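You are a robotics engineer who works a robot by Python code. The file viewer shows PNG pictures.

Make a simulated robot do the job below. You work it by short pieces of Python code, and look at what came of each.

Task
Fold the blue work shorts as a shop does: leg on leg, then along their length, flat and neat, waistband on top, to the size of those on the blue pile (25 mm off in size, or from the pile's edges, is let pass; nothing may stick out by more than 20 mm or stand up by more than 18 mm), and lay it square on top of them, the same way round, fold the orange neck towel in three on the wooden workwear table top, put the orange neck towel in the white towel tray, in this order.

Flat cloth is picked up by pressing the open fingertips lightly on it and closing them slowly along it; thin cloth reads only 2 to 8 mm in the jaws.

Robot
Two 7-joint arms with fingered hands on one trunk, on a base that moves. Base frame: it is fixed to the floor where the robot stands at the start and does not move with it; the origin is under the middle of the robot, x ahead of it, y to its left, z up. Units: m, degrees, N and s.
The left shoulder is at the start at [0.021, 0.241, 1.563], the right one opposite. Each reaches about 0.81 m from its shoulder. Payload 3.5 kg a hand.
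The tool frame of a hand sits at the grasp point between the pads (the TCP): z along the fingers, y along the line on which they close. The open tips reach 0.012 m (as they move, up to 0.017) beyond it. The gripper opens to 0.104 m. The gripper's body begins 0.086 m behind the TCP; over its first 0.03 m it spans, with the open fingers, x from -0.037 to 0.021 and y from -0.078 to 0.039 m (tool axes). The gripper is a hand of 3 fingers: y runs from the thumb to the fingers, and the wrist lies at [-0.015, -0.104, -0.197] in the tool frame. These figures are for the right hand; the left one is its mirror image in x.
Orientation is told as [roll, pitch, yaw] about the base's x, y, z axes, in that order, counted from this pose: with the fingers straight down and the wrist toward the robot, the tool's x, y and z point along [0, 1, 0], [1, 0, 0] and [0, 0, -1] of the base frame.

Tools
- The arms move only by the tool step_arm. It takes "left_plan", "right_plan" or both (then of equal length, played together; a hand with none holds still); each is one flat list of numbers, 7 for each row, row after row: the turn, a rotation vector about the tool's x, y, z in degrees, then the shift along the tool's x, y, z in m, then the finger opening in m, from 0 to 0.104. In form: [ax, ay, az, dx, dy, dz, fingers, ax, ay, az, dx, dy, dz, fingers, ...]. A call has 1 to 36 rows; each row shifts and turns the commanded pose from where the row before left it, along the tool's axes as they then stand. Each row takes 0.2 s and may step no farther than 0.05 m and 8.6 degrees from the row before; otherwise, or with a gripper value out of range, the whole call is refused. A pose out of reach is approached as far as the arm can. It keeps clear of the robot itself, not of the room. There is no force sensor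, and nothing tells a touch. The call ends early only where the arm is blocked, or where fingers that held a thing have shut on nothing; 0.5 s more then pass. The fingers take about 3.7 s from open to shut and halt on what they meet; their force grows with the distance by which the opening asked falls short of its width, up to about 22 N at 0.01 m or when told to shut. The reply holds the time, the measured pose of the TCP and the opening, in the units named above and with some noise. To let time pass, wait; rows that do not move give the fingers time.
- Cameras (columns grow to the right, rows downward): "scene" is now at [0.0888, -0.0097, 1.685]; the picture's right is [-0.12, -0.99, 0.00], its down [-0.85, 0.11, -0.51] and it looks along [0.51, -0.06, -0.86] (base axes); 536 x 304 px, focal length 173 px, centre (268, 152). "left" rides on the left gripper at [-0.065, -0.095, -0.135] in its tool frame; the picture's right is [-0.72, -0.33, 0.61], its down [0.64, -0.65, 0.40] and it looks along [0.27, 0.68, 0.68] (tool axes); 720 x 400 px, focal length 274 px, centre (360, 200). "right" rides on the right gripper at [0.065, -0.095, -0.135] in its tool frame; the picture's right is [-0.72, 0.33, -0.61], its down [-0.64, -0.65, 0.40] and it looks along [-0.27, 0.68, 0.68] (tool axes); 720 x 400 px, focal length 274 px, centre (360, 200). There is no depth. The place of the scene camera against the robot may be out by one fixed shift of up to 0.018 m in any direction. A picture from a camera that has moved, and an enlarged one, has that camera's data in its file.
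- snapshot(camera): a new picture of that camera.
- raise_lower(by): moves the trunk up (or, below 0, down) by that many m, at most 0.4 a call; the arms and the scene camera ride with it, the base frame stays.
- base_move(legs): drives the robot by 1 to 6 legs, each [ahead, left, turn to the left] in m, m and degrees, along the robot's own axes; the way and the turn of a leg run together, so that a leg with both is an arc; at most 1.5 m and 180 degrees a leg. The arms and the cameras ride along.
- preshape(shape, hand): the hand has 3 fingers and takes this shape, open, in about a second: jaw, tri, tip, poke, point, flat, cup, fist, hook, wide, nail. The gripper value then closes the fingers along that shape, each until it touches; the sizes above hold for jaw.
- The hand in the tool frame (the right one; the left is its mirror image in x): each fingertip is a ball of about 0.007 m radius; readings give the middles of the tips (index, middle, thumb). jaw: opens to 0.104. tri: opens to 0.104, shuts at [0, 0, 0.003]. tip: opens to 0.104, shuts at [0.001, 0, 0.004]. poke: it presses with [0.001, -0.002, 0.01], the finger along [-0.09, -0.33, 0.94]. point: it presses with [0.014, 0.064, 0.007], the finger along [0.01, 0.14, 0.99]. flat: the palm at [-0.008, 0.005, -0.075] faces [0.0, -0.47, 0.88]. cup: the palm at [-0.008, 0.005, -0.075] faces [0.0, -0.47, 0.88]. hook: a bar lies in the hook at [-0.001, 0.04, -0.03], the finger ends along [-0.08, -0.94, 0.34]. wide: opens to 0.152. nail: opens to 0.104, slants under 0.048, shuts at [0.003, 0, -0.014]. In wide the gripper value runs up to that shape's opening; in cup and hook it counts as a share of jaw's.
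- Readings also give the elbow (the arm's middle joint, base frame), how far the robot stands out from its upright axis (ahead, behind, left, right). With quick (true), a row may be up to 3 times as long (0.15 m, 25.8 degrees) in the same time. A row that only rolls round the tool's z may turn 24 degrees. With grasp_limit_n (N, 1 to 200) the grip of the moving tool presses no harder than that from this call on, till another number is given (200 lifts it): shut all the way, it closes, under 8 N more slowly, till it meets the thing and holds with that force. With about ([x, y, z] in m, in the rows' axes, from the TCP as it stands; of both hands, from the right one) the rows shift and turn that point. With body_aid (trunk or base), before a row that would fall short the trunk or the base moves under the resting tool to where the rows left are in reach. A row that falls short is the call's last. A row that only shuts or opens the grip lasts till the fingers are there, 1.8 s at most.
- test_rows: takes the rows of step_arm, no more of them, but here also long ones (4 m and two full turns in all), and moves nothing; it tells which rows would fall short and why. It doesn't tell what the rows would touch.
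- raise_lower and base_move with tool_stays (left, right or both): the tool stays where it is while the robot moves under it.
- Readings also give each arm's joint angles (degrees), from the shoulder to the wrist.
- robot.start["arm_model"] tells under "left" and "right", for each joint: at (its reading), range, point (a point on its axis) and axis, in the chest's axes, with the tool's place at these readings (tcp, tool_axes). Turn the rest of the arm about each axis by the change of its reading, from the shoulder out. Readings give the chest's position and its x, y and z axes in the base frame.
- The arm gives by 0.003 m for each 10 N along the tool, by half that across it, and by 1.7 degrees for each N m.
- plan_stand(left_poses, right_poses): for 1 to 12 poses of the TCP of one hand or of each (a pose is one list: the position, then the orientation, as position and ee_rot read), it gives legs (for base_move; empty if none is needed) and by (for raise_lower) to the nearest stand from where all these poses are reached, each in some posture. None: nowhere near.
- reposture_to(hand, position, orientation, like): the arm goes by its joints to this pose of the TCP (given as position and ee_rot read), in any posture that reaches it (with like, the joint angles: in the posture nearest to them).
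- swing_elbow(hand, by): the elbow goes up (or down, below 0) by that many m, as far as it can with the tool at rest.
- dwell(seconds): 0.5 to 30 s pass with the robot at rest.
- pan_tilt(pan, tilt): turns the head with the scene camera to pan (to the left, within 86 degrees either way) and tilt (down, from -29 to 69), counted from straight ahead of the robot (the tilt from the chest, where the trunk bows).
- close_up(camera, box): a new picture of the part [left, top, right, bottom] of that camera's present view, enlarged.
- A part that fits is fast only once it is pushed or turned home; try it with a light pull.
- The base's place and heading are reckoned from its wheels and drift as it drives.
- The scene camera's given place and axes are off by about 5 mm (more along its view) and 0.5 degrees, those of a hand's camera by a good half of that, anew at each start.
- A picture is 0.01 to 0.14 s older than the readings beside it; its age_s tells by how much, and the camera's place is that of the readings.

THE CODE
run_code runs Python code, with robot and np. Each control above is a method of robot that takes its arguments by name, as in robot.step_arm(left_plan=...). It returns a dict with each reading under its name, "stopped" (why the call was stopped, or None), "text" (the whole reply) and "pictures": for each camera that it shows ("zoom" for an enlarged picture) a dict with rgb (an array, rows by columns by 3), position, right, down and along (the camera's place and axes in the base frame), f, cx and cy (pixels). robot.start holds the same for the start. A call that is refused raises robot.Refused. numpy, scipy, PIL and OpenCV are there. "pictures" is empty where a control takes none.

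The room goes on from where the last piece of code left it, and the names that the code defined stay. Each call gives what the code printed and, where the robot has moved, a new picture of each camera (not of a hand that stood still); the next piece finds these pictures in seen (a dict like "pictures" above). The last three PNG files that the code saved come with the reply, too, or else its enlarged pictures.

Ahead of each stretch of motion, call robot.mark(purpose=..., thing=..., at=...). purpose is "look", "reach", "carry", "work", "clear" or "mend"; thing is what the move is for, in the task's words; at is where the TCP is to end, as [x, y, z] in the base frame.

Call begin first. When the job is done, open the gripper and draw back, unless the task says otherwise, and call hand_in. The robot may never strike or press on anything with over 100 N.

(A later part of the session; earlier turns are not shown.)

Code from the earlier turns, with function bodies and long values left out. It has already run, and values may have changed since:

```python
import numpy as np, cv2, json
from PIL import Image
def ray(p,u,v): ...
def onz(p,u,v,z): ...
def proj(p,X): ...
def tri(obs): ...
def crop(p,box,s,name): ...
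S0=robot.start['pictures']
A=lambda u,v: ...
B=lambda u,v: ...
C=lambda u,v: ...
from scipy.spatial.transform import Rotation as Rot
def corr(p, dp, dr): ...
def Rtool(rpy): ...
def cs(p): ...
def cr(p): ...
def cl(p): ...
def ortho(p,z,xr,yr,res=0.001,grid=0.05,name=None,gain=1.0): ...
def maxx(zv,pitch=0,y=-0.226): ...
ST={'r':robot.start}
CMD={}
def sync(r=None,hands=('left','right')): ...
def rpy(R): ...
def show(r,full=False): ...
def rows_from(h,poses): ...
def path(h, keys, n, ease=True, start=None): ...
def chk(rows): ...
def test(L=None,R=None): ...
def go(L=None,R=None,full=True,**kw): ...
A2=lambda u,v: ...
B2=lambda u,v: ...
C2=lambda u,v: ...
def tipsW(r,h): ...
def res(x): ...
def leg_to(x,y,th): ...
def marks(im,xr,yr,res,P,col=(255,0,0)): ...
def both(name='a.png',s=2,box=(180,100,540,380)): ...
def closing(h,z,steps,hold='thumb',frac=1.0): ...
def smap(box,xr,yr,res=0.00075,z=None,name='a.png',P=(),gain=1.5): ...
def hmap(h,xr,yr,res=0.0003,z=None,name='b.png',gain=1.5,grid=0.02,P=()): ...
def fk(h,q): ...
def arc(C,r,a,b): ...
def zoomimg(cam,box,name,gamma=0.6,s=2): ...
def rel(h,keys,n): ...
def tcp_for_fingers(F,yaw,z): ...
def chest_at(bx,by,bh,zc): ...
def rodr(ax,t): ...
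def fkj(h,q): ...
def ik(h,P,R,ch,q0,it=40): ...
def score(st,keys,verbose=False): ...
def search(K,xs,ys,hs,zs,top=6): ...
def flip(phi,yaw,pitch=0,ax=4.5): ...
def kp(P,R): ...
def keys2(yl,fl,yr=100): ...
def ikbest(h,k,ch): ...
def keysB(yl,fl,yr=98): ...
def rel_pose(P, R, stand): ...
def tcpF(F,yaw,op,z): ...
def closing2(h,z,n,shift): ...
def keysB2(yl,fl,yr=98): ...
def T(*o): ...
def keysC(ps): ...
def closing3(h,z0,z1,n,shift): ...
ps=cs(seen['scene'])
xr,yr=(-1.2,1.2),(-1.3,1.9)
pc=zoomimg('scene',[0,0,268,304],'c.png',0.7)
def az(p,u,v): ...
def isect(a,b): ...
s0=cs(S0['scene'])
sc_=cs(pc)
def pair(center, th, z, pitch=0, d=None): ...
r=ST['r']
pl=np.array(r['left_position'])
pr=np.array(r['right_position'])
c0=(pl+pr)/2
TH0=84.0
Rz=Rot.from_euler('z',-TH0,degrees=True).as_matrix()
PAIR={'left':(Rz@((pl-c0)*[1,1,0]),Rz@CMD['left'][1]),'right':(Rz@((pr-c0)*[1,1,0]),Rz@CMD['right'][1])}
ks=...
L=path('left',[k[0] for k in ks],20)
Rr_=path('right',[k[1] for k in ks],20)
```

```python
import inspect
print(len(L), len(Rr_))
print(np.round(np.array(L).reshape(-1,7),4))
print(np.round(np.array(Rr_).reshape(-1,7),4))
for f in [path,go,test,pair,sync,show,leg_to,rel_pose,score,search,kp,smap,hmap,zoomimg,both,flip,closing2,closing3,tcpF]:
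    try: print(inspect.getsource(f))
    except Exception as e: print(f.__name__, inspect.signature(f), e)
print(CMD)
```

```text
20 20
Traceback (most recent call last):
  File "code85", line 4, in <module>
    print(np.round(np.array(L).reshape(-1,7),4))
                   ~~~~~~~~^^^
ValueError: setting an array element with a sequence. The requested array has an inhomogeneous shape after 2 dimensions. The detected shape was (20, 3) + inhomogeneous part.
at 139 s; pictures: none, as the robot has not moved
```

```python
for a,b in zip(L,Rr_):
    print(np.round(a[0],3), np.round(rpy(a[1]),1), a[2], '|', np.round(b[0],3), np.round(rpy(b[1]),1), b[2])
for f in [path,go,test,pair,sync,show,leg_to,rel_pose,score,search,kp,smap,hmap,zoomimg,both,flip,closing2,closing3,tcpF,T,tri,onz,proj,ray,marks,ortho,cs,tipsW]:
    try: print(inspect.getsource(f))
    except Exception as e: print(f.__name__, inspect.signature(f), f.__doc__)
print(CMD)
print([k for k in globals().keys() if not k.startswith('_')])
```

```text
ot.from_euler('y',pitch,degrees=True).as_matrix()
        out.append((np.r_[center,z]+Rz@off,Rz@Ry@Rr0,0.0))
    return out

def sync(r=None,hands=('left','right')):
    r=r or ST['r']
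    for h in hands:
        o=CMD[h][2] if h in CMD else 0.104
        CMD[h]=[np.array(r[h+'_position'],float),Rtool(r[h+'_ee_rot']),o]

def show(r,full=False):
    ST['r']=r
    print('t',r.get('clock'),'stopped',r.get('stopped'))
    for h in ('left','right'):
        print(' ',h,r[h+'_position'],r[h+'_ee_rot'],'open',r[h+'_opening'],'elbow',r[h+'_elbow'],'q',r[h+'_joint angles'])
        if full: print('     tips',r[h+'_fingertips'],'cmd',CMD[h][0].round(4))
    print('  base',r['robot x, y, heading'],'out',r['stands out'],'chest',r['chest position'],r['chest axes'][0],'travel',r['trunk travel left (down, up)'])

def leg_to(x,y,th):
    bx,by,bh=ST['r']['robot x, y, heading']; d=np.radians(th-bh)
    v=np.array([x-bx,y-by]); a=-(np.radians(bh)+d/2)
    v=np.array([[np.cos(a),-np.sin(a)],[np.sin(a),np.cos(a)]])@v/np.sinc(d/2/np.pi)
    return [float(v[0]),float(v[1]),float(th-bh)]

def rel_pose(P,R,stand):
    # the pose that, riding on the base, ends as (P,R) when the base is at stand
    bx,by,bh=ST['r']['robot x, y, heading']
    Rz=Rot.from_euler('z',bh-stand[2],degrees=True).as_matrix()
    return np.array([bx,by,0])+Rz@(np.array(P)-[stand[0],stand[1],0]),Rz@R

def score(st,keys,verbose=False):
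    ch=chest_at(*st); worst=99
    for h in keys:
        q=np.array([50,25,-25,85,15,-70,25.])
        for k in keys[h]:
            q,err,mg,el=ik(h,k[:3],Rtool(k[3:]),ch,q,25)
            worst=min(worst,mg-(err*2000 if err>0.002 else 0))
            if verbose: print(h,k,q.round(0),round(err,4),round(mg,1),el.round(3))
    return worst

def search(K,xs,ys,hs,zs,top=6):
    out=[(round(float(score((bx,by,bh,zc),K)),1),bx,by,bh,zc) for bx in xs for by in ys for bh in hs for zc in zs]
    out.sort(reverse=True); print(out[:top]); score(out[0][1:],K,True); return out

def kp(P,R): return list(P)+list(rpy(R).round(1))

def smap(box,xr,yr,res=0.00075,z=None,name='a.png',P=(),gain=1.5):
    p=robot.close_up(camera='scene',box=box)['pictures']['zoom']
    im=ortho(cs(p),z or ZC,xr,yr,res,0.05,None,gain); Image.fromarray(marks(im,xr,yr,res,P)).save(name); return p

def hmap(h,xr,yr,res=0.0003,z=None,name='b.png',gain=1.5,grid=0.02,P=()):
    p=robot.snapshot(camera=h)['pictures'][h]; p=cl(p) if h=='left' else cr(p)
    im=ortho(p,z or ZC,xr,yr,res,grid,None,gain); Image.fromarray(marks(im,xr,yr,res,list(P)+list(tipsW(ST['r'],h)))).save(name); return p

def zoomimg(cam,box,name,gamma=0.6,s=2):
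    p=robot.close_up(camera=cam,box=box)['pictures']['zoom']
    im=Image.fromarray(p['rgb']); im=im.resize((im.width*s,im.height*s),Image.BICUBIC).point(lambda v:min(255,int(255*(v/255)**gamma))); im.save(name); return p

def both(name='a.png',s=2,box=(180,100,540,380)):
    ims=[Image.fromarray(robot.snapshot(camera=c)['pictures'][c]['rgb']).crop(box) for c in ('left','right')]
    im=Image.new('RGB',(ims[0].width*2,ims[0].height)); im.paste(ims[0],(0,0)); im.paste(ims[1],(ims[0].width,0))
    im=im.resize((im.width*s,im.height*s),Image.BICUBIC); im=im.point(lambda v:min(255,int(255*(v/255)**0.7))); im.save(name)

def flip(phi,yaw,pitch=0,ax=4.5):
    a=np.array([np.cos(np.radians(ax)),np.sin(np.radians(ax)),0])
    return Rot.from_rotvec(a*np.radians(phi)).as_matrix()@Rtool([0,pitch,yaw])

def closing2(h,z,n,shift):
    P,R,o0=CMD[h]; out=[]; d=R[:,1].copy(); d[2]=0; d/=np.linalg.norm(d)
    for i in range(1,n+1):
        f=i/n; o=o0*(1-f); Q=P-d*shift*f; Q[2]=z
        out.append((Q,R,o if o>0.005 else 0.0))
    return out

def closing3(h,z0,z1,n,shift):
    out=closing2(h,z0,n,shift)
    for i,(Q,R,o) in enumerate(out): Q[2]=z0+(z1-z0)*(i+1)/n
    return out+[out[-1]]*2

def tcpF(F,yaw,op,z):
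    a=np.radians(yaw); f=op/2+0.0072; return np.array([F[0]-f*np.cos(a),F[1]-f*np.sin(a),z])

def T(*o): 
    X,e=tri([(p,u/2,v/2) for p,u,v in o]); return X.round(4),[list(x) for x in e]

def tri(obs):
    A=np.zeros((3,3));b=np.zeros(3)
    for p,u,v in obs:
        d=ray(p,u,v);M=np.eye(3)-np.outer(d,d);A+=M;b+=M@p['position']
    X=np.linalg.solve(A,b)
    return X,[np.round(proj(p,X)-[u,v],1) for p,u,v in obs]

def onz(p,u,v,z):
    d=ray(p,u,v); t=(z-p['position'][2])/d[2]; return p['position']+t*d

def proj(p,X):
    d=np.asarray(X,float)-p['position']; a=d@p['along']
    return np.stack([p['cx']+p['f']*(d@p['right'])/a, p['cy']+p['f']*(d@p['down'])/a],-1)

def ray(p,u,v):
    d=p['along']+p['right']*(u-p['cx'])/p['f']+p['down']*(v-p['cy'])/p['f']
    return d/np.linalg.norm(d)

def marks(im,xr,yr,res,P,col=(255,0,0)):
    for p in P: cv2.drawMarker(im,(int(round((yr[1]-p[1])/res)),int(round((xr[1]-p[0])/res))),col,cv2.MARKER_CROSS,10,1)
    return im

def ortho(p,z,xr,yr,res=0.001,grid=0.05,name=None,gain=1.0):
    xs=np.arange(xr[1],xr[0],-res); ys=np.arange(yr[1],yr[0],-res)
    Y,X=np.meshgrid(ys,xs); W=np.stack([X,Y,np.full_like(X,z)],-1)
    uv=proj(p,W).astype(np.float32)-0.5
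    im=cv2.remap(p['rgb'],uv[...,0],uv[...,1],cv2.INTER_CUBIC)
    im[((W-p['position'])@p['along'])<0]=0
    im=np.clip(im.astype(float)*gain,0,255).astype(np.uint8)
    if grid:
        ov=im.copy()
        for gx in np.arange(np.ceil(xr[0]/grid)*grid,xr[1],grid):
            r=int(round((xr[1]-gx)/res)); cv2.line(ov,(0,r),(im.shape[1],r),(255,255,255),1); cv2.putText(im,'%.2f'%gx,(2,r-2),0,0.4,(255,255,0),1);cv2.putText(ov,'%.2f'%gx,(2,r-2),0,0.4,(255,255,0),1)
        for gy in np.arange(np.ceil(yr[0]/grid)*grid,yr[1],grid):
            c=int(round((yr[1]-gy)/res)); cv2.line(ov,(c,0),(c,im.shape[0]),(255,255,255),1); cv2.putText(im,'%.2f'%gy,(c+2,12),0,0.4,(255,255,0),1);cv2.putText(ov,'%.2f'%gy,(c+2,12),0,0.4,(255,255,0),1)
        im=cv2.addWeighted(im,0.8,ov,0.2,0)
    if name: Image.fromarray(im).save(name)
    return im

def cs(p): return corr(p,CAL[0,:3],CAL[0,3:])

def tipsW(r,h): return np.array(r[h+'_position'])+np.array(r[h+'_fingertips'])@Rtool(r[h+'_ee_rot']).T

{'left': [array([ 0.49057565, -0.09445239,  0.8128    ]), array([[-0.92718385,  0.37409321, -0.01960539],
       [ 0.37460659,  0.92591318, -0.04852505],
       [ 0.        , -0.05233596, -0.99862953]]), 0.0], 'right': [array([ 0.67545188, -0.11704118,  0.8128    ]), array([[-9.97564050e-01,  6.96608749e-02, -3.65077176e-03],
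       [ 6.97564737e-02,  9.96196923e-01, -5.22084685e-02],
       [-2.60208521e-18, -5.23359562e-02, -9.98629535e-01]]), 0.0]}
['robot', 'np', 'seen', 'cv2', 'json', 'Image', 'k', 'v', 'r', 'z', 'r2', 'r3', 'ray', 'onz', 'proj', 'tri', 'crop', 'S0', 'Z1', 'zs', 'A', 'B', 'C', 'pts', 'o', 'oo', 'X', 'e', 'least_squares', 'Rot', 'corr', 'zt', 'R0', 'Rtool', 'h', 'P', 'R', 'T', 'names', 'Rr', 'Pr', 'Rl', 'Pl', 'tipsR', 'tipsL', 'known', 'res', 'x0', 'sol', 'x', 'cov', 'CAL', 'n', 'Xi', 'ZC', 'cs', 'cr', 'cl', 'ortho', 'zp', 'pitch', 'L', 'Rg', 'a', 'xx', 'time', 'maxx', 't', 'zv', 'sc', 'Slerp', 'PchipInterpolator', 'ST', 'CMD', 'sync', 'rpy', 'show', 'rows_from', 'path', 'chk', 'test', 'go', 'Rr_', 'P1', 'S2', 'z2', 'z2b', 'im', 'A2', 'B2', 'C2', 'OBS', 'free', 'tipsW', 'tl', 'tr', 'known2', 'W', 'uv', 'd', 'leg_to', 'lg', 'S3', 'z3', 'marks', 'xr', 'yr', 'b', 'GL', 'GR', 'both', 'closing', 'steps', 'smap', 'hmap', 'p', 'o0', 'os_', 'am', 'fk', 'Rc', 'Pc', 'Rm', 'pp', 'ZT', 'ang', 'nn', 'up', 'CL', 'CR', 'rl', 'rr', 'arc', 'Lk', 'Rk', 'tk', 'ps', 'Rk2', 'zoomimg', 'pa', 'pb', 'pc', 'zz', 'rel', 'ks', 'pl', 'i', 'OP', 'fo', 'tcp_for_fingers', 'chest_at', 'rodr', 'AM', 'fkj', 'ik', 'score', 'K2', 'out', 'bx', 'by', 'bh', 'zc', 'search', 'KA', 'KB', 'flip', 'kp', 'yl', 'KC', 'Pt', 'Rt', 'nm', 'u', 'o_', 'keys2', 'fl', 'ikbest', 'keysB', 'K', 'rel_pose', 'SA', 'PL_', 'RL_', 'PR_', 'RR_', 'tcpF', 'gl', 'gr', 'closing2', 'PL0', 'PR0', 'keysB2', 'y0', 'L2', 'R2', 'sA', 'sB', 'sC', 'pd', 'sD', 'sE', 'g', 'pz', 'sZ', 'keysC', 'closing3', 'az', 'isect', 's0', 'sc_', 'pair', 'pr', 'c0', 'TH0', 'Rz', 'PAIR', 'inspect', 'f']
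at 139 s; pictures: none, as the robot has not moved
```

```python
for a,b in zip(L,Rr_):
    print(np.round(a[0],3), np.round(rpy(a[1]),1), a[2], '|', np.round(b[0],3), np.round(rpy(b[1]),1), b[2])
```

```text
[ 0.491 -0.096  0.821] [ 0.  3. 68.] 0.0 | [ 0.675 -0.118  0.822] [ 0.  3. 86.] 0.0
[ 0.492 -0.097  0.832] [ 0.  3. 68.] 0.0 | [ 0.674 -0.118  0.833] [ 0.  3. 86.] 0.0
[ 0.492 -0.099  0.845] [ 0.  3. 68.] 0.0 | [ 0.674 -0.12   0.846] [ 0.  3. 86.] 0.0
[ 0.493 -0.101  0.86 ] [ 0.  3. 68.] 0.0 | [ 0.673 -0.121  0.861] [ 0.  3. 86.] 0.0
[ 0.493 -0.103  0.877] [ 0.   3.  67.9] 0.0 | [ 0.672 -0.124  0.879] [ 0.   3.  85.9] 0.0
[ 0.492 -0.107  0.896] [ 0.   3.  67.6] 0.0 | [ 0.671 -0.127  0.898] [ 0.   3.  85.5] 0.0
[ 0.492 -0.111  0.915] [-0.   3.  67.3] 0.0 | [ 0.671 -0.13   0.918] [ 0.   3.  85.2] 0.0
[ 0.491 -0.115  0.936] [-0.   3.  66.9] 0.0 | [ 0.67  -0.135  0.939] [ 0.   3.  84.9] 0.0
[ 0.49  -0.119  0.958] [ 0.   3.  66.5] 0.0 | [ 0.669 -0.14   0.961] [ 0.   3.  84.5] 0.0
[ 0.489 -0.121  0.979] [-0.   3.  66.2] 0.0 | [ 0.668 -0.145  0.982] [ 0.   3.  84.1] 0.0
[ 0.487 -0.121  1.001] [ 0.   3.  64.5] 0.0 | [ 0.665 -0.151  1.003] [-0.   3.  82.2] 0.0
[ 0.48  -0.118  1.024] [ 0.   3.  61.6] 0.0 | [ 0.657 -0.156  1.025] [ 0.   3.  79.4] 0.0
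[ 0.471 -0.114  1.045] [ 0.   3.  58.7] 0.0 | [ 0.646 -0.161  1.045] [ 0.   3.  76.7] 0.0
[ 0.462 -0.111  1.062] [ 0.  3. 56.] 0.0 | [ 0.634 -0.167  1.061] [ 0.   3.  74.1] 0.0
[ 0.454 -0.108  1.072] [-0.   3.  53.3] 0.0 | [ 0.623 -0.172  1.071] [ 0.   3.  71.5] 0.0
[ 0.446 -0.106  1.079] [ 0.   3.  50.3] 0.0 | [ 0.612 -0.178  1.078] [ 0.   3.  68.5] 0.0
[ 0.439 -0.105  1.084] [ 0.   3.  47.7] 0.0 | [ 0.602 -0.184  1.084] [ 0.   3.  65.8] 0.0
[ 0.433 -0.103  1.088] [-0.   3.  45.4] 0.0 | [ 0.592 -0.19   1.087] [ 0.   3.  63.5] 0.0
[ 0.428 -0.102  1.089] [ 0.   3.  43.5] 0.0 | [ 0.583 -0.195  1.089] [ 0.   3.  61.5] 0.0
[ 0.424 -0.102  1.09 ] [-0.  3. 42.] 0.0 | [ 0.576 -0.198  1.09 ] [ 0.  3. 60.] 0.0
at 139 s; pictures: none, as the robot has not moved
```

```python
p=robot.snapshot(camera='scene')['pictures']['scene']
Image.fromarray(p['rgb']).resize((1072,608),Image.BICUBIC).save('a.png')
both('b.png')
show(ST['r'])
```

```text
t 138.6 stopped None
  left [0.4927, -0.0942, 0.8172] [-0.5, 2.8, 67.7] open 0.0095 elbow [0.172, -0.226, 0.965] q [55.5, 4.1, -51.1, 78.7, 8.8, -87.4, 57.5]
  right [0.6723, -0.1144, 0.8171] [0.2, 2.6, 86.1] open 0.0095 elbow [0.642, -0.487, 1.015] q [66.2, 14.9, -48.8, 56.8, 46.9, -60.4, -0.2]
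  base [0.2092, -0.6142, 58.1] out [0.72, 0.24, 0.31, 0.37] chest [0.2411, -0.5657, 1.1647] [0.5245, 0.8358, -0.1621] travel [-0.258, 0.496]
at 139 s; pictures: a.png, b.png
```

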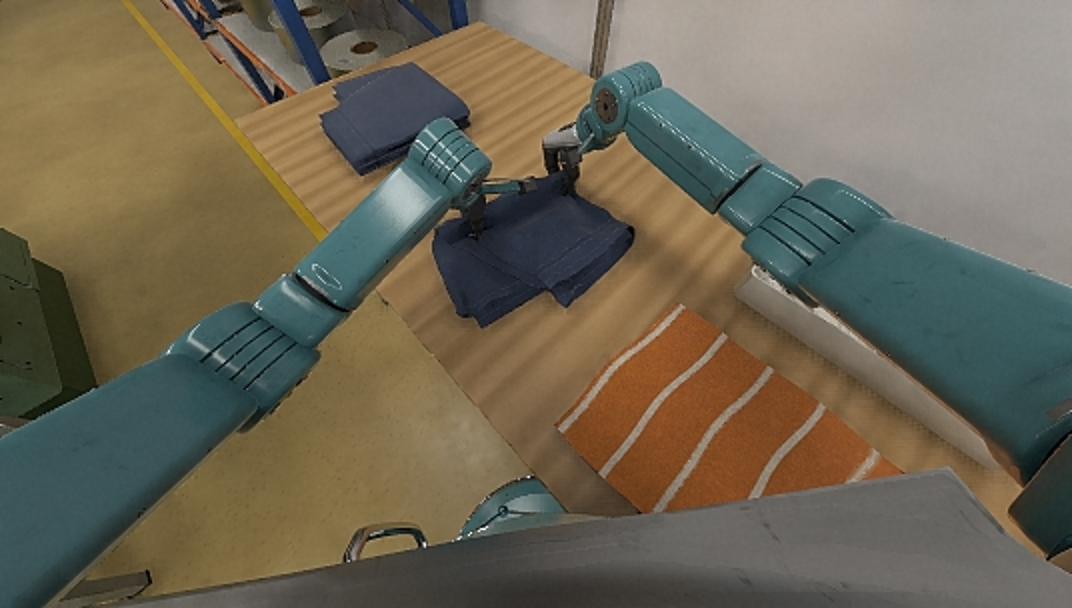

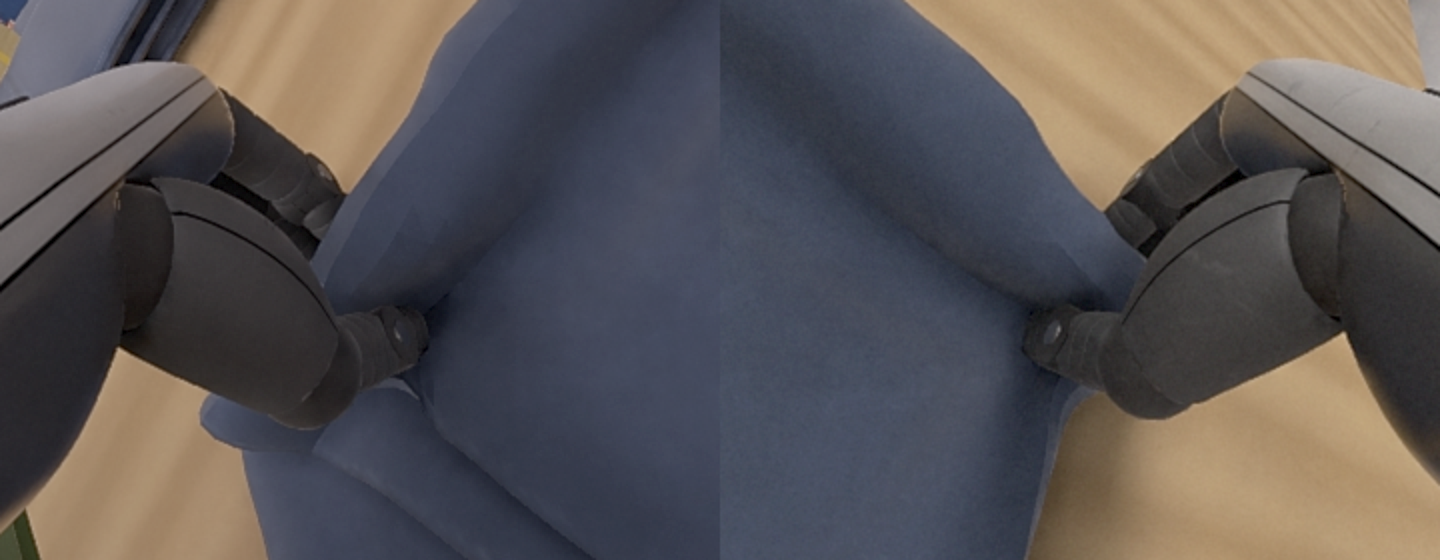

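```python
robot.mark(purpose='carry',thing='blue work shorts',at=[0.5,-0.15,1.09])
r=go(L,Rr_)
p=robot.snapshot(camera='scene')['pictures']['scene']
Image.fromarray(p['rgb']).resize((1072,608),Image.BICUBIC).save('a.png')
```

```text
t 143.1 stopped None
  left [0.4232, -0.1018, 1.09] [0.0, 2.8, 42.2] open 0.0024 elbow [0.105, -0.123, 1.148] q [93.3, 25.8, -56.6, 99.7, 61.2, -99.4, 46.2]
     tips [[-0.0082, 0.0059, 0.0041], [0.0095, 0.0075, 0.0045], [-0.0032, -0.0121, 0.0025]] cmd [ 0.4237 -0.1016  1.09  ]
  right [0.5754, -0.1979, 1.0909] [0.2, 2.9, 60.2] open 0.0 elbow [0.682, -0.476, 1.14] q [91.8, 20.7, -54.3, 99.4, 53.2, -108.9, 57.6]
     tips [[0.0057, 0.0055, 0.0049], [-0.0102, 0.0061, 0.0046], [0.0011, -0.0137, 0.0037]] cmd [ 0.5763 -0.1984  1.09  ]
  base [0.2092, -0.6143, 58.1] out [0.6, 0.24, 0.42, 0.4] chest [0.2415, -0.5652, 1.165] [0.5245, 0.8358, -0.1625] travel [-0.258, 0.496]
at 144 s; pictures: scene, right, left, a.png
```

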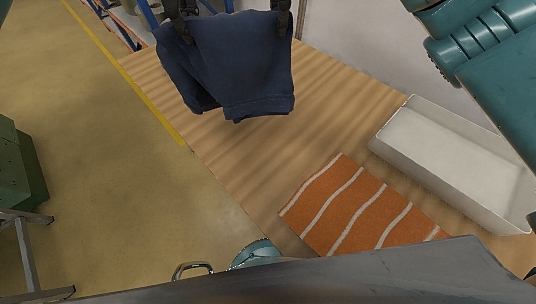

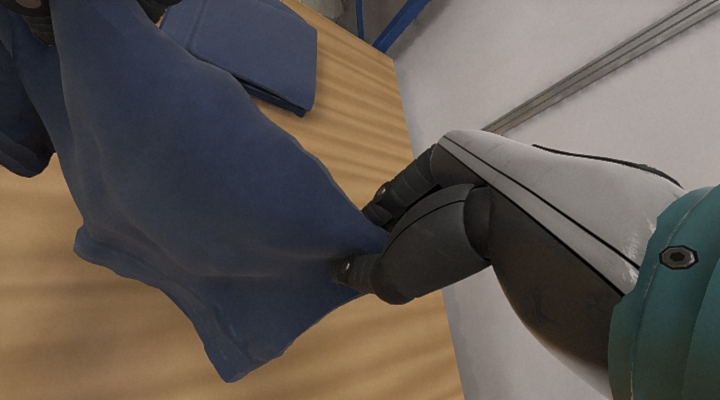

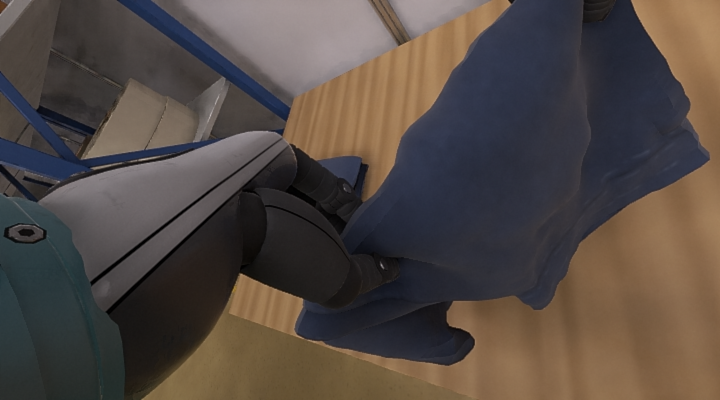

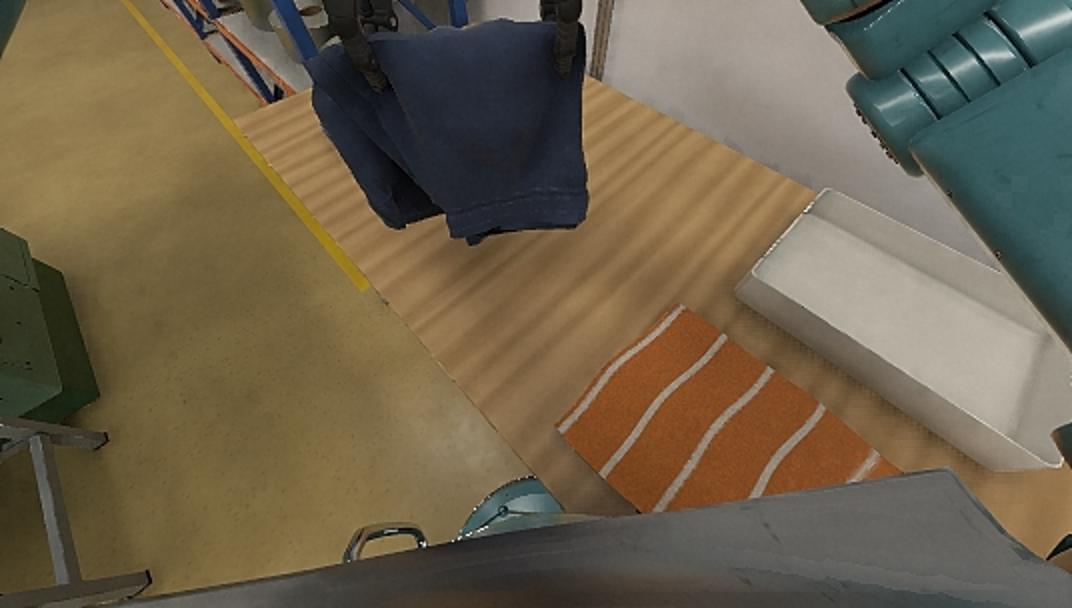

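```python
show(ST['r'],True)
p=zoomimg('scene',[130,0,330,140],'a.png',0.55)
pl=robot.snapshot(camera='left')['pictures']['left']; pr_=robot.snapshot(camera='right')['pictures']['right']
def gsave(p,name,g=0.6,s=2):
    im=Image.fromarray(p['rgb']); im=im.resize((im.width*s,im.height*s),Image.BICUBIC).point(lambda v:min(255,int(255*(v/255)**g))); im.save(name)
gsave(pl,'b.png'); gsave(pr_,'c.png')
HS=cs(p); HL=cl(pl); HR=cr(pr_)
print(p['rgb'].shape)
```

```text
t 143.1 stopped None
  left [0.4232, -0.1018, 1.09] [0.0, 2.8, 42.2] open 0.0024 elbow [0.105, -0.123, 1.148] q [93.3, 25.8, -56.6, 99.7, 61.2, -99.4, 46.2]
     tips [[-0.0082, 0.0059, 0.0041], [0.0095, 0.0075, 0.0045], [-0.0032, -0.0121, 0.0025]] cmd [ 0.4237 -0.1016  1.09  ]
  right [0.5754, -0.1979, 1.0909] [0.2, 2.9, 60.2] open 0.0 elbow [0.682, -0.476, 1.14] q [91.8, 20.7, -54.3, 99.4, 53.2, -108.9, 57.6]
     tips [[0.0057, 0.0055, 0.0049], [-0.0102, 0.0061, 0.0046], [0.0011, -0.0137, 0.0037]] cmd [ 0.5763 -0.1984  1.09  ]
  base [0.2092, -0.6143, 58.1] out [0.6, 0.24, 0.42, 0.4] chest [0.2415, -0.5652, 1.165] [0.5245, 0.8358, -0.1625] travel [-0.258, 0.496]
(304, 536, 3)
at 146 s; pictures: a.png, b.png, c.png
```

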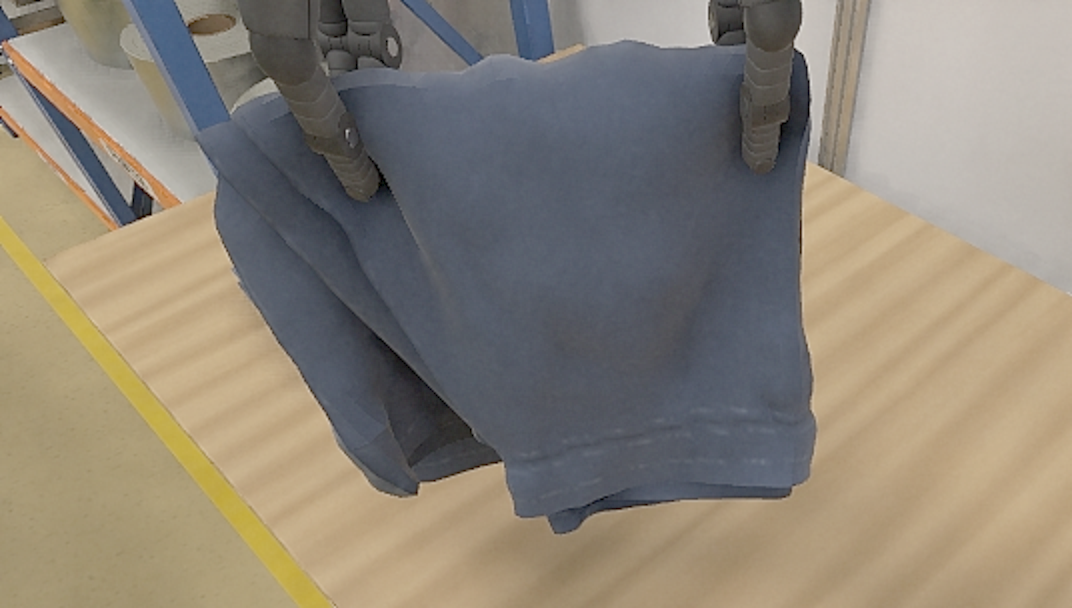

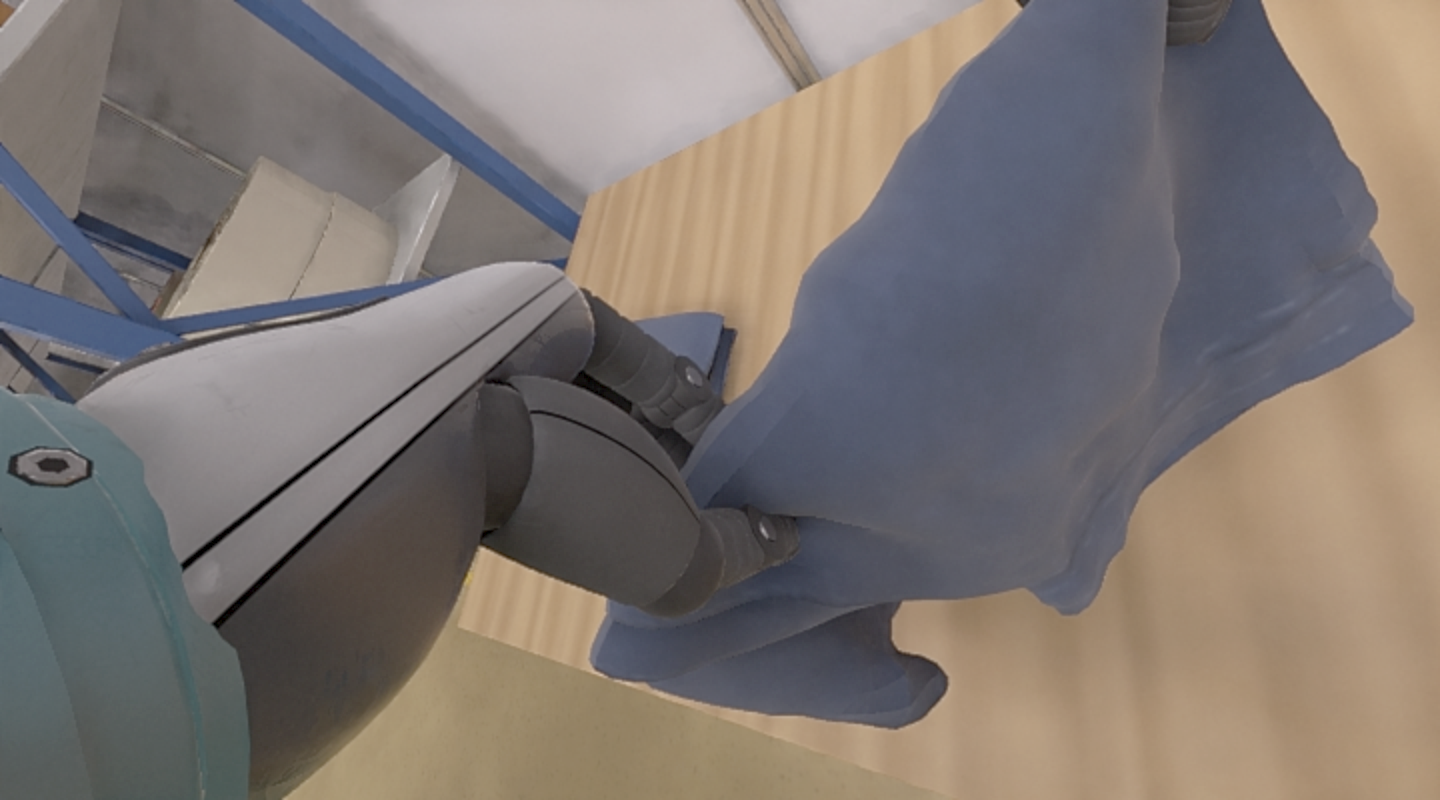

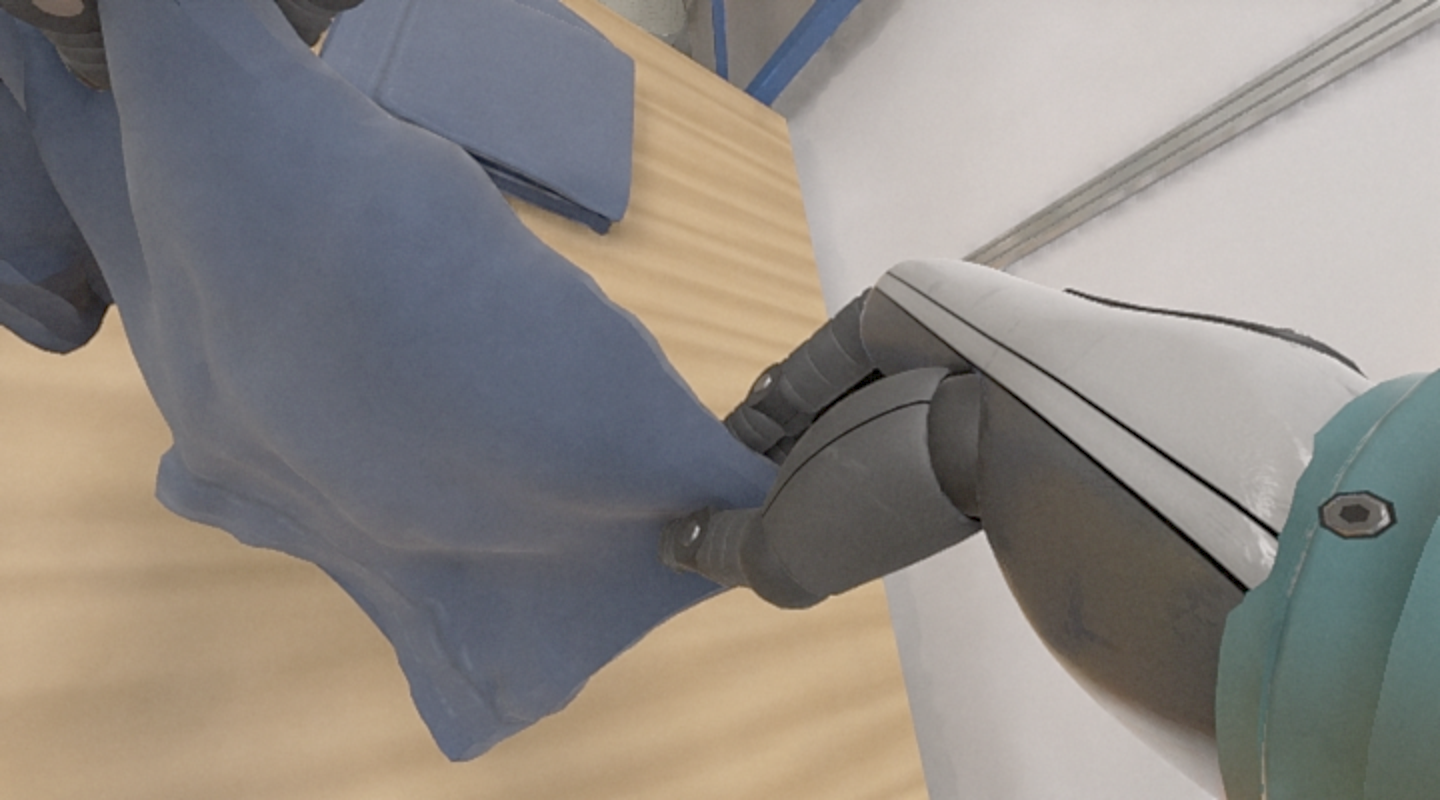

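```python
c=np.array([0.5,-0.15]); th=np.radians(58); nrm=np.array([np.cos(th),np.sin(th)]); lat=np.array([-nrm[1],nrm[0]])
def relp(X): return np.round([(X[:2]-c)@nrm,(X[:2]-c)@lat,X[2]-1.09],3)
for nm,o in [('waistR',((HS,806,482),(HR,460,758),(HL,1412,315))),('waistL',((HS,520,514),(HR,160,495),(HL,1070,612))),('hemOuter',((HS,415,492),(HR,62,350),(HL,940,690))),('foldL',((HS,200,135),(HL,595,660)))]:
    X,e=T(*o); print(nm,X,relp(X),e)
print(PAIR)
print(relp(CMD['left'][0]),relp(CMD['right'][0]))
```

```text
waistR [ 0.5563 -0.2779  0.9316] [-0.079 -0.116 -0.158] [[np.float64(-6.4), np.float64(2.7)], [np.float64(4.8), np.float64(3.1)], [np.float64(1.8), np.float64(-4.2)]]
waistL [ 0.4237 -0.1667  0.9065] [-0.055  0.056 -0.184] [[np.float64(-3.2), np.float64(0.5)], [np.float64(2.0), np.float64(0.5)], [np.float64(1.9), np.float64(-2.2)]]
hemOuter [ 0.3781 -0.1137  0.9141] [-0.034  0.123 -0.176] [[np.float64(-5.7), np.float64(0.4)], [np.float64(-1.0), np.float64(1.4)], [np.float64(2.3), np.float64(-6.4)]]
foldL [ 0.3726 -0.0723  1.1054] [-0.002  0.149  0.015] [[np.float64(-4.6), np.float64(-2.0)], [np.float64(4.7), np.float64(-3.8)]]
{'left': (array([0.00065802, 0.0903638 , 0.        ]), array([[ 0.27563736,  0.95994432, -0.05030855],
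       [ 0.9612617 , -0.2752596 ,  0.01442574],
       [ 0.        , -0.05233596, -0.99862953]])), 'right': (array([-0.00065802, -0.0903638 ,  0.        ]), array([[-3.48994967e-02,  9.98021197e-01, -5.23040746e-02],
       [ 9.99390827e-01,  3.48516682e-02, -1.82649853e-03],
       [-2.60208521e-18, -5.23359562e-02, -9.98629535e-01]]))}
[0.001 0.09  0.   ] [-0.001 -0.09   0.   ]
at 146 s; pictures: none, as the robot has not moved
```

```python
def keysP(pf):
    ks=[pair((0.465,0.308),0.7,1.04,0),pair((0.54,0.308),0.7,0.94,pf*0.6),pair((0.61,0.308),0.7,0.865,pf),pair((0.67,0.308),0.7,0.88,pf)]
    return {'left':[kp(*k[0][:2]) for k in ks],'right':[kp(*k[1][:2]) for k in ks]}
import time
t0=time.time()
for pf in (10,25):
    print('pitch',pf)
    search(keysP(pf),[-0.08,-0.02,0.04],[0.28],[0.7],[1.165,1.26,1.35,1.45])
print(time.time()-t0)
```

```text
pitch 10
[(14.3, 0.04, 0.28, 0.7, 1.26), (11.5, 0.04, 0.28, 0.7, 1.165), (0.8, -0.02, 0.28, 0.7, 1.165), (-106.9, 0.04, 0.28, 0.7, 1.35), (-117.8, -0.02, 0.28, 0.7, 1.26), (-166.5, -0.08, 0.28, 0.7, 1.165)]
left [np.float64(0.46455399136881864), np.float64(0.3983650987732593), np.float64(1.04), np.float64(-0.0), np.float64(3.0), np.float64(-15.3)] [ 78.  43. -75. 129.  51. -87.  67.] 0.0 14.5 [0.32  0.708 1.196]
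left [np.float64(0.5395539913688187), np.float64(0.3983650987732593), np.float64(0.94), np.float64(-1.7), np.float64(8.8), np.float64(-15.5)] [ 72.  36. -80. 103.  50. -71.  53.] 0.0 41.5 [0.33  0.677 1.158]
left [np.float64(0.6095539913688186), np.float64(0.3983650987732593), np.float64(0.865), np.float64(-2.8), np.float64(12.6), np.float64(-15.7)] [ 66.  22. -75.  70.  53. -61.  33.] 0.0 44.6 [0.345 0.613 1.123]
left [np.float64(0.6695539913688187), np.float64(0.3983650987732593), np.float64(0.88), np.float64(-2.8), np.float64(12.6), np.float64(-15.7)] [ 71.  10. -70.  43.  58. -59.  17.] 0.0 18.3 [0.368 0.552 1.143]
right [np.float64(0.4654460086311814), np.float64(0.21763490122674067), np.float64(1.04), np.float64(0.0), np.float64(3.0), np.float64(2.7)] [ 90.  30. -88. 125.  52. -94.  91.] 0.0 18.9 [ 0.372 -0.082  1.233]
right [np.float64(0.5404460086311814), np.float64(0.21763490122674067), np.float64(0.94), np.float64(0.2), np.float64(9.0), np.float64(2.7)] [ 78.  26. -89.  99.  47. -78.  76.] 0.0 36.7 [ 0.369 -0.062  1.176]
right [np.float64(0.6104460086311814), np.float64(0.21763490122674067), np.float64(0.865), np.float64(0.4), np.float64(13.0), np.float64(2.7)] [ 69.  14. -81.  67.  46. -67.  55.] 0.0 37.3 [ 0.367 -0.004  1.13 ]
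right [np.float64(0.6704460086311814), np.float64(0.21763490122674067), np.float64(0.88), np.float64(0.4), np.float64(13.0), np.float64(2.7)] [ 72.   3. -74.  39.  50. -62.  38.] 0.0 14.3 [0.378 0.058 1.149]
pitch 25
[(4.6, 0.04, 0.28, 0.7, 1.165), (-97.4, 0.04, 0.28, 0.7, 1.26), (-139.2, -0.02, 0.28, 0.7, 1.165), (-206.5, 0.04, 0.28, 0.7, 1.35), (-229.4, -0.02, 0.28, 0.7, 1.26), (-257.6, -0.08, 0.28, 0.7, 1.165)]
left [np.float64(0.46455399136881864), np.float64(0.3983650987732593), np.float64(1.04), np.float64(-0.0), np.float64(3.0), np.float64(-15.3)] [110.  44. -83. 133.  73. -85.  74.] 0.0 11.5 [0.345 0.714 1.21 ]
left [np.float64(0.5395539913688187), np.float64(0.3983650987732593), np.float64(0.94), np.float64(-4.3), np.float64(17.4), np.float64(-16.1)] [ 97.  37. -87. 104.  75. -77.  54.] 0.0 38.4 [0.372 0.683 1.151]
left [np.float64(0.6095539913688186), np.float64(0.3983650987732593), np.float64(0.865), np.float64(-7.5), np.float64(26.9), np.float64(-17.3)] [ 87.  22. -83.  68.  79. -76.  31.] 0.0 39.2 [0.398 0.613 1.102]
left [np.float64(0.6695539913688187), np.float64(0.3983650987732593), np.float64(0.88), np.float64(-7.5), np.float64(26.9), np.float64(-17.3)] [ 89.   7. -76.  35.  78. -78.  12.] 0.0 10.5 [0.415 0.537 1.114]
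right [np.float64(0.4654460086311814), np.float64(0.21763490122674067), np.float64(1.04), np.float64(0.0), np.float64(3.0), np.float64(2.7)] [120.  30. -93. 128.  75. -88.  97.] 0.0 16.1 [ 0.382 -0.081  1.259]
right [np.float64(0.5404460086311814), np.float64(0.21763490122674067), np.float64(0.94), np.float64(0.5), np.float64(18.0), np.float64(2.8)] [102.  26. -94. 101.  74. -81.  75.] 0.0 34.0 [ 0.406 -0.063  1.175]
right [np.float64(0.6104460086311814), np.float64(0.21763490122674067), np.float64(0.865), np.float64(1.0), np.float64(28.0), np.float64(3.0)] [ 90.  14. -88.  65.  75. -79.  50.] 0.0 35.7 [ 4.180e-01 -1.000e-03  1.113e+00]
right [np.float64(0.6704460086311814), np.float64(0.21763490122674067), np.float64(0.88), np.float64(1.0), np.float64(28.0), np.float64(3.0)] [ 91.  -1. -79.  30.  73. -79.  29.] 0.0 4.6 [0.419 0.079 1.121]
2.2532520294189453
at 146 s; pictures: none, as the robot has not moved
```

```python
SPREV=cs(robot.snapshot(camera='scene')['pictures']['scene'])
robot.mark(purpose='carry',thing='blue work shorts',at=[0.465,0.27,1.09])
lg=leg_to(-0.082,0.262,0.7); print(lg)
r=robot.base_move(legs=[lg]); show(r,True); sync(r)
p=robot.snapshot(camera='scene')['pictures']['scene']; gsave(p,'a.png',0.7)
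SN=cs(p)
```

```text
[0.18408357424094832, 0.945439536088523, -57.4]
t 150.9 stopped None
  left [0.4645, 0.368, 1.0897] [0.0, 2.9, -14.7] open 0.0023 elbow [0.273, 0.623, 1.148] q [93.4, 25.8, -56.6, 99.7, 61.2, -99.4, 46.3]
     tips [[-0.0082, 0.0059, 0.0041], [0.0101, 0.0049, 0.0045], [-0.0032, -0.0121, 0.0025]] cmd [ 0.4237 -0.1016  1.09  ]
  right [0.4672, 0.1881, 1.0903] [0.2, 3.0, 3.4] open 0.0 elbow [0.292, -0.053, 1.14] q [91.7, 20.7, -54.2, 99.3, 53.2, -108.8, 57.5]
     tips [[0.0044, 0.004, 0.0037], [-0.0095, 0.0065, 0.005], [-0.0026, -0.0138, 0.0027]] cmd [ 0.5763 -0.1984  1.09  ]
  base [-0.0809, 0.2657, 1.1] out [0.6, 0.24, 0.42, 0.4] chest [-0.0229, 0.2677, 1.1649] [0.9865, 0.0168, -0.1628] travel [-0.259, 0.495]
at 151 s; pictures: scene, right, left, a.png
```

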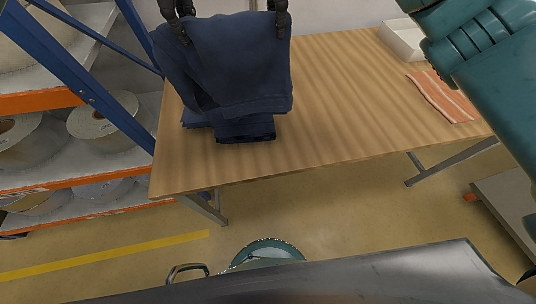

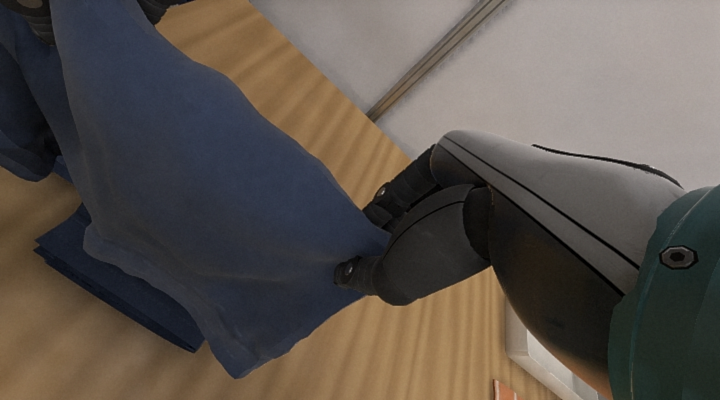

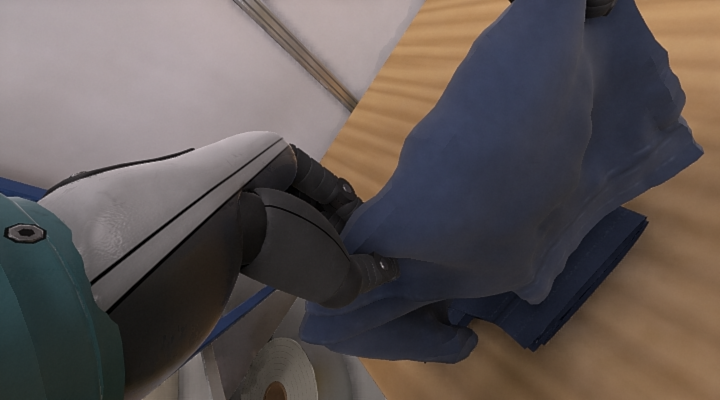

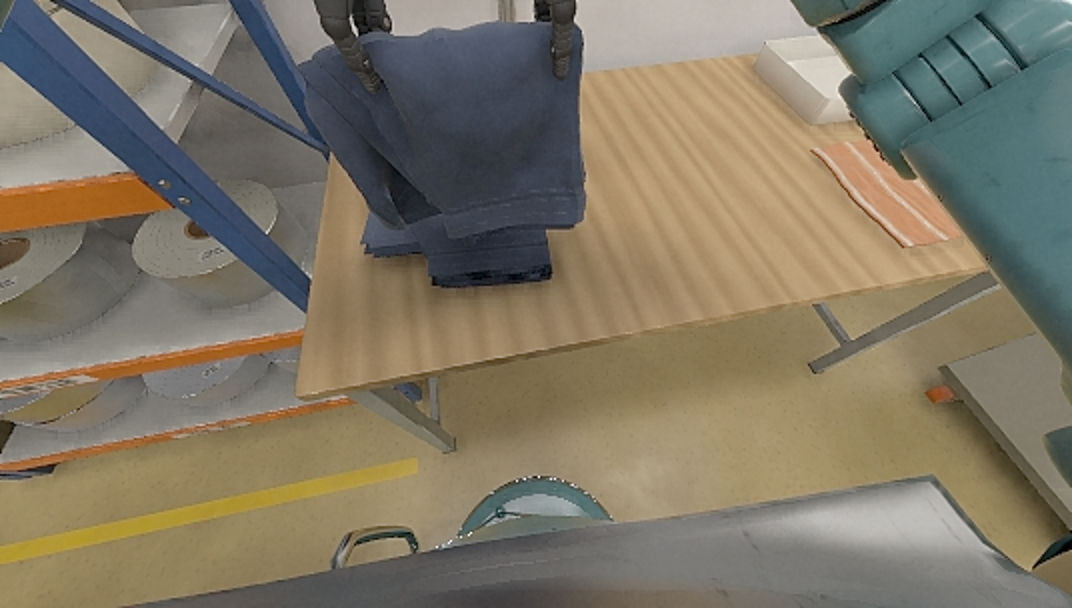

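```python
p=zoomimg('scene',[165,85,305,165],'a.png',0.5); PS=cs(p)
p=zoomimg('left',[420,180,700,400],'b.png',0.45); PL=cl(p)
p=zoomimg('right',[0,150,300,400],'c.png',0.45); PR=cr(p)
print(PS['rgb'].shape,PL['rgb'].shape,PR['rgb'].shape)
print('table corner',onz(SN,297/2,394/2,0.8025))
print('post foot',onz(SN,415/2,392/2,0.0))
for u,v in [(0,60),(150,190),(305,312),(40,0),(200,170),(312,280)]:
    d=ray(SN,u/2,v/2); print(u,v,np.degrees(np.arctan2(d[1],d[0])).round(1))
print(SN['position'])
for u,v in [(265,0),(303,85),(293,0),(330,75)]:
    d=ray(SPREV,u/2,v/2); print('prev',u,v,np.degrees(np.arctan2(d[1],d[0])).round(1))
print(SPREV['position'])
```

```text
(304, 536, 3) (400, 720, 3) (400, 720, 3)
table corner [0.24906944 0.55891096 0.8025    ]
post foot [0.4961731  0.65818462 0.        ]
0 60 47.8
150 190 48.2
305 312 47.6
40 0 42.1
200 170 42.7
312 280 42.5
[0.08117629 0.25044158 1.26740073]
prev 265 0 82.2
prev 303 85 83.1
prev 293 0 79.5
prev 330 75 79.4
[ 0.31300866 -0.4871428   1.26730073]
at 152 s; pictures: a.png, b.png, c.png
```

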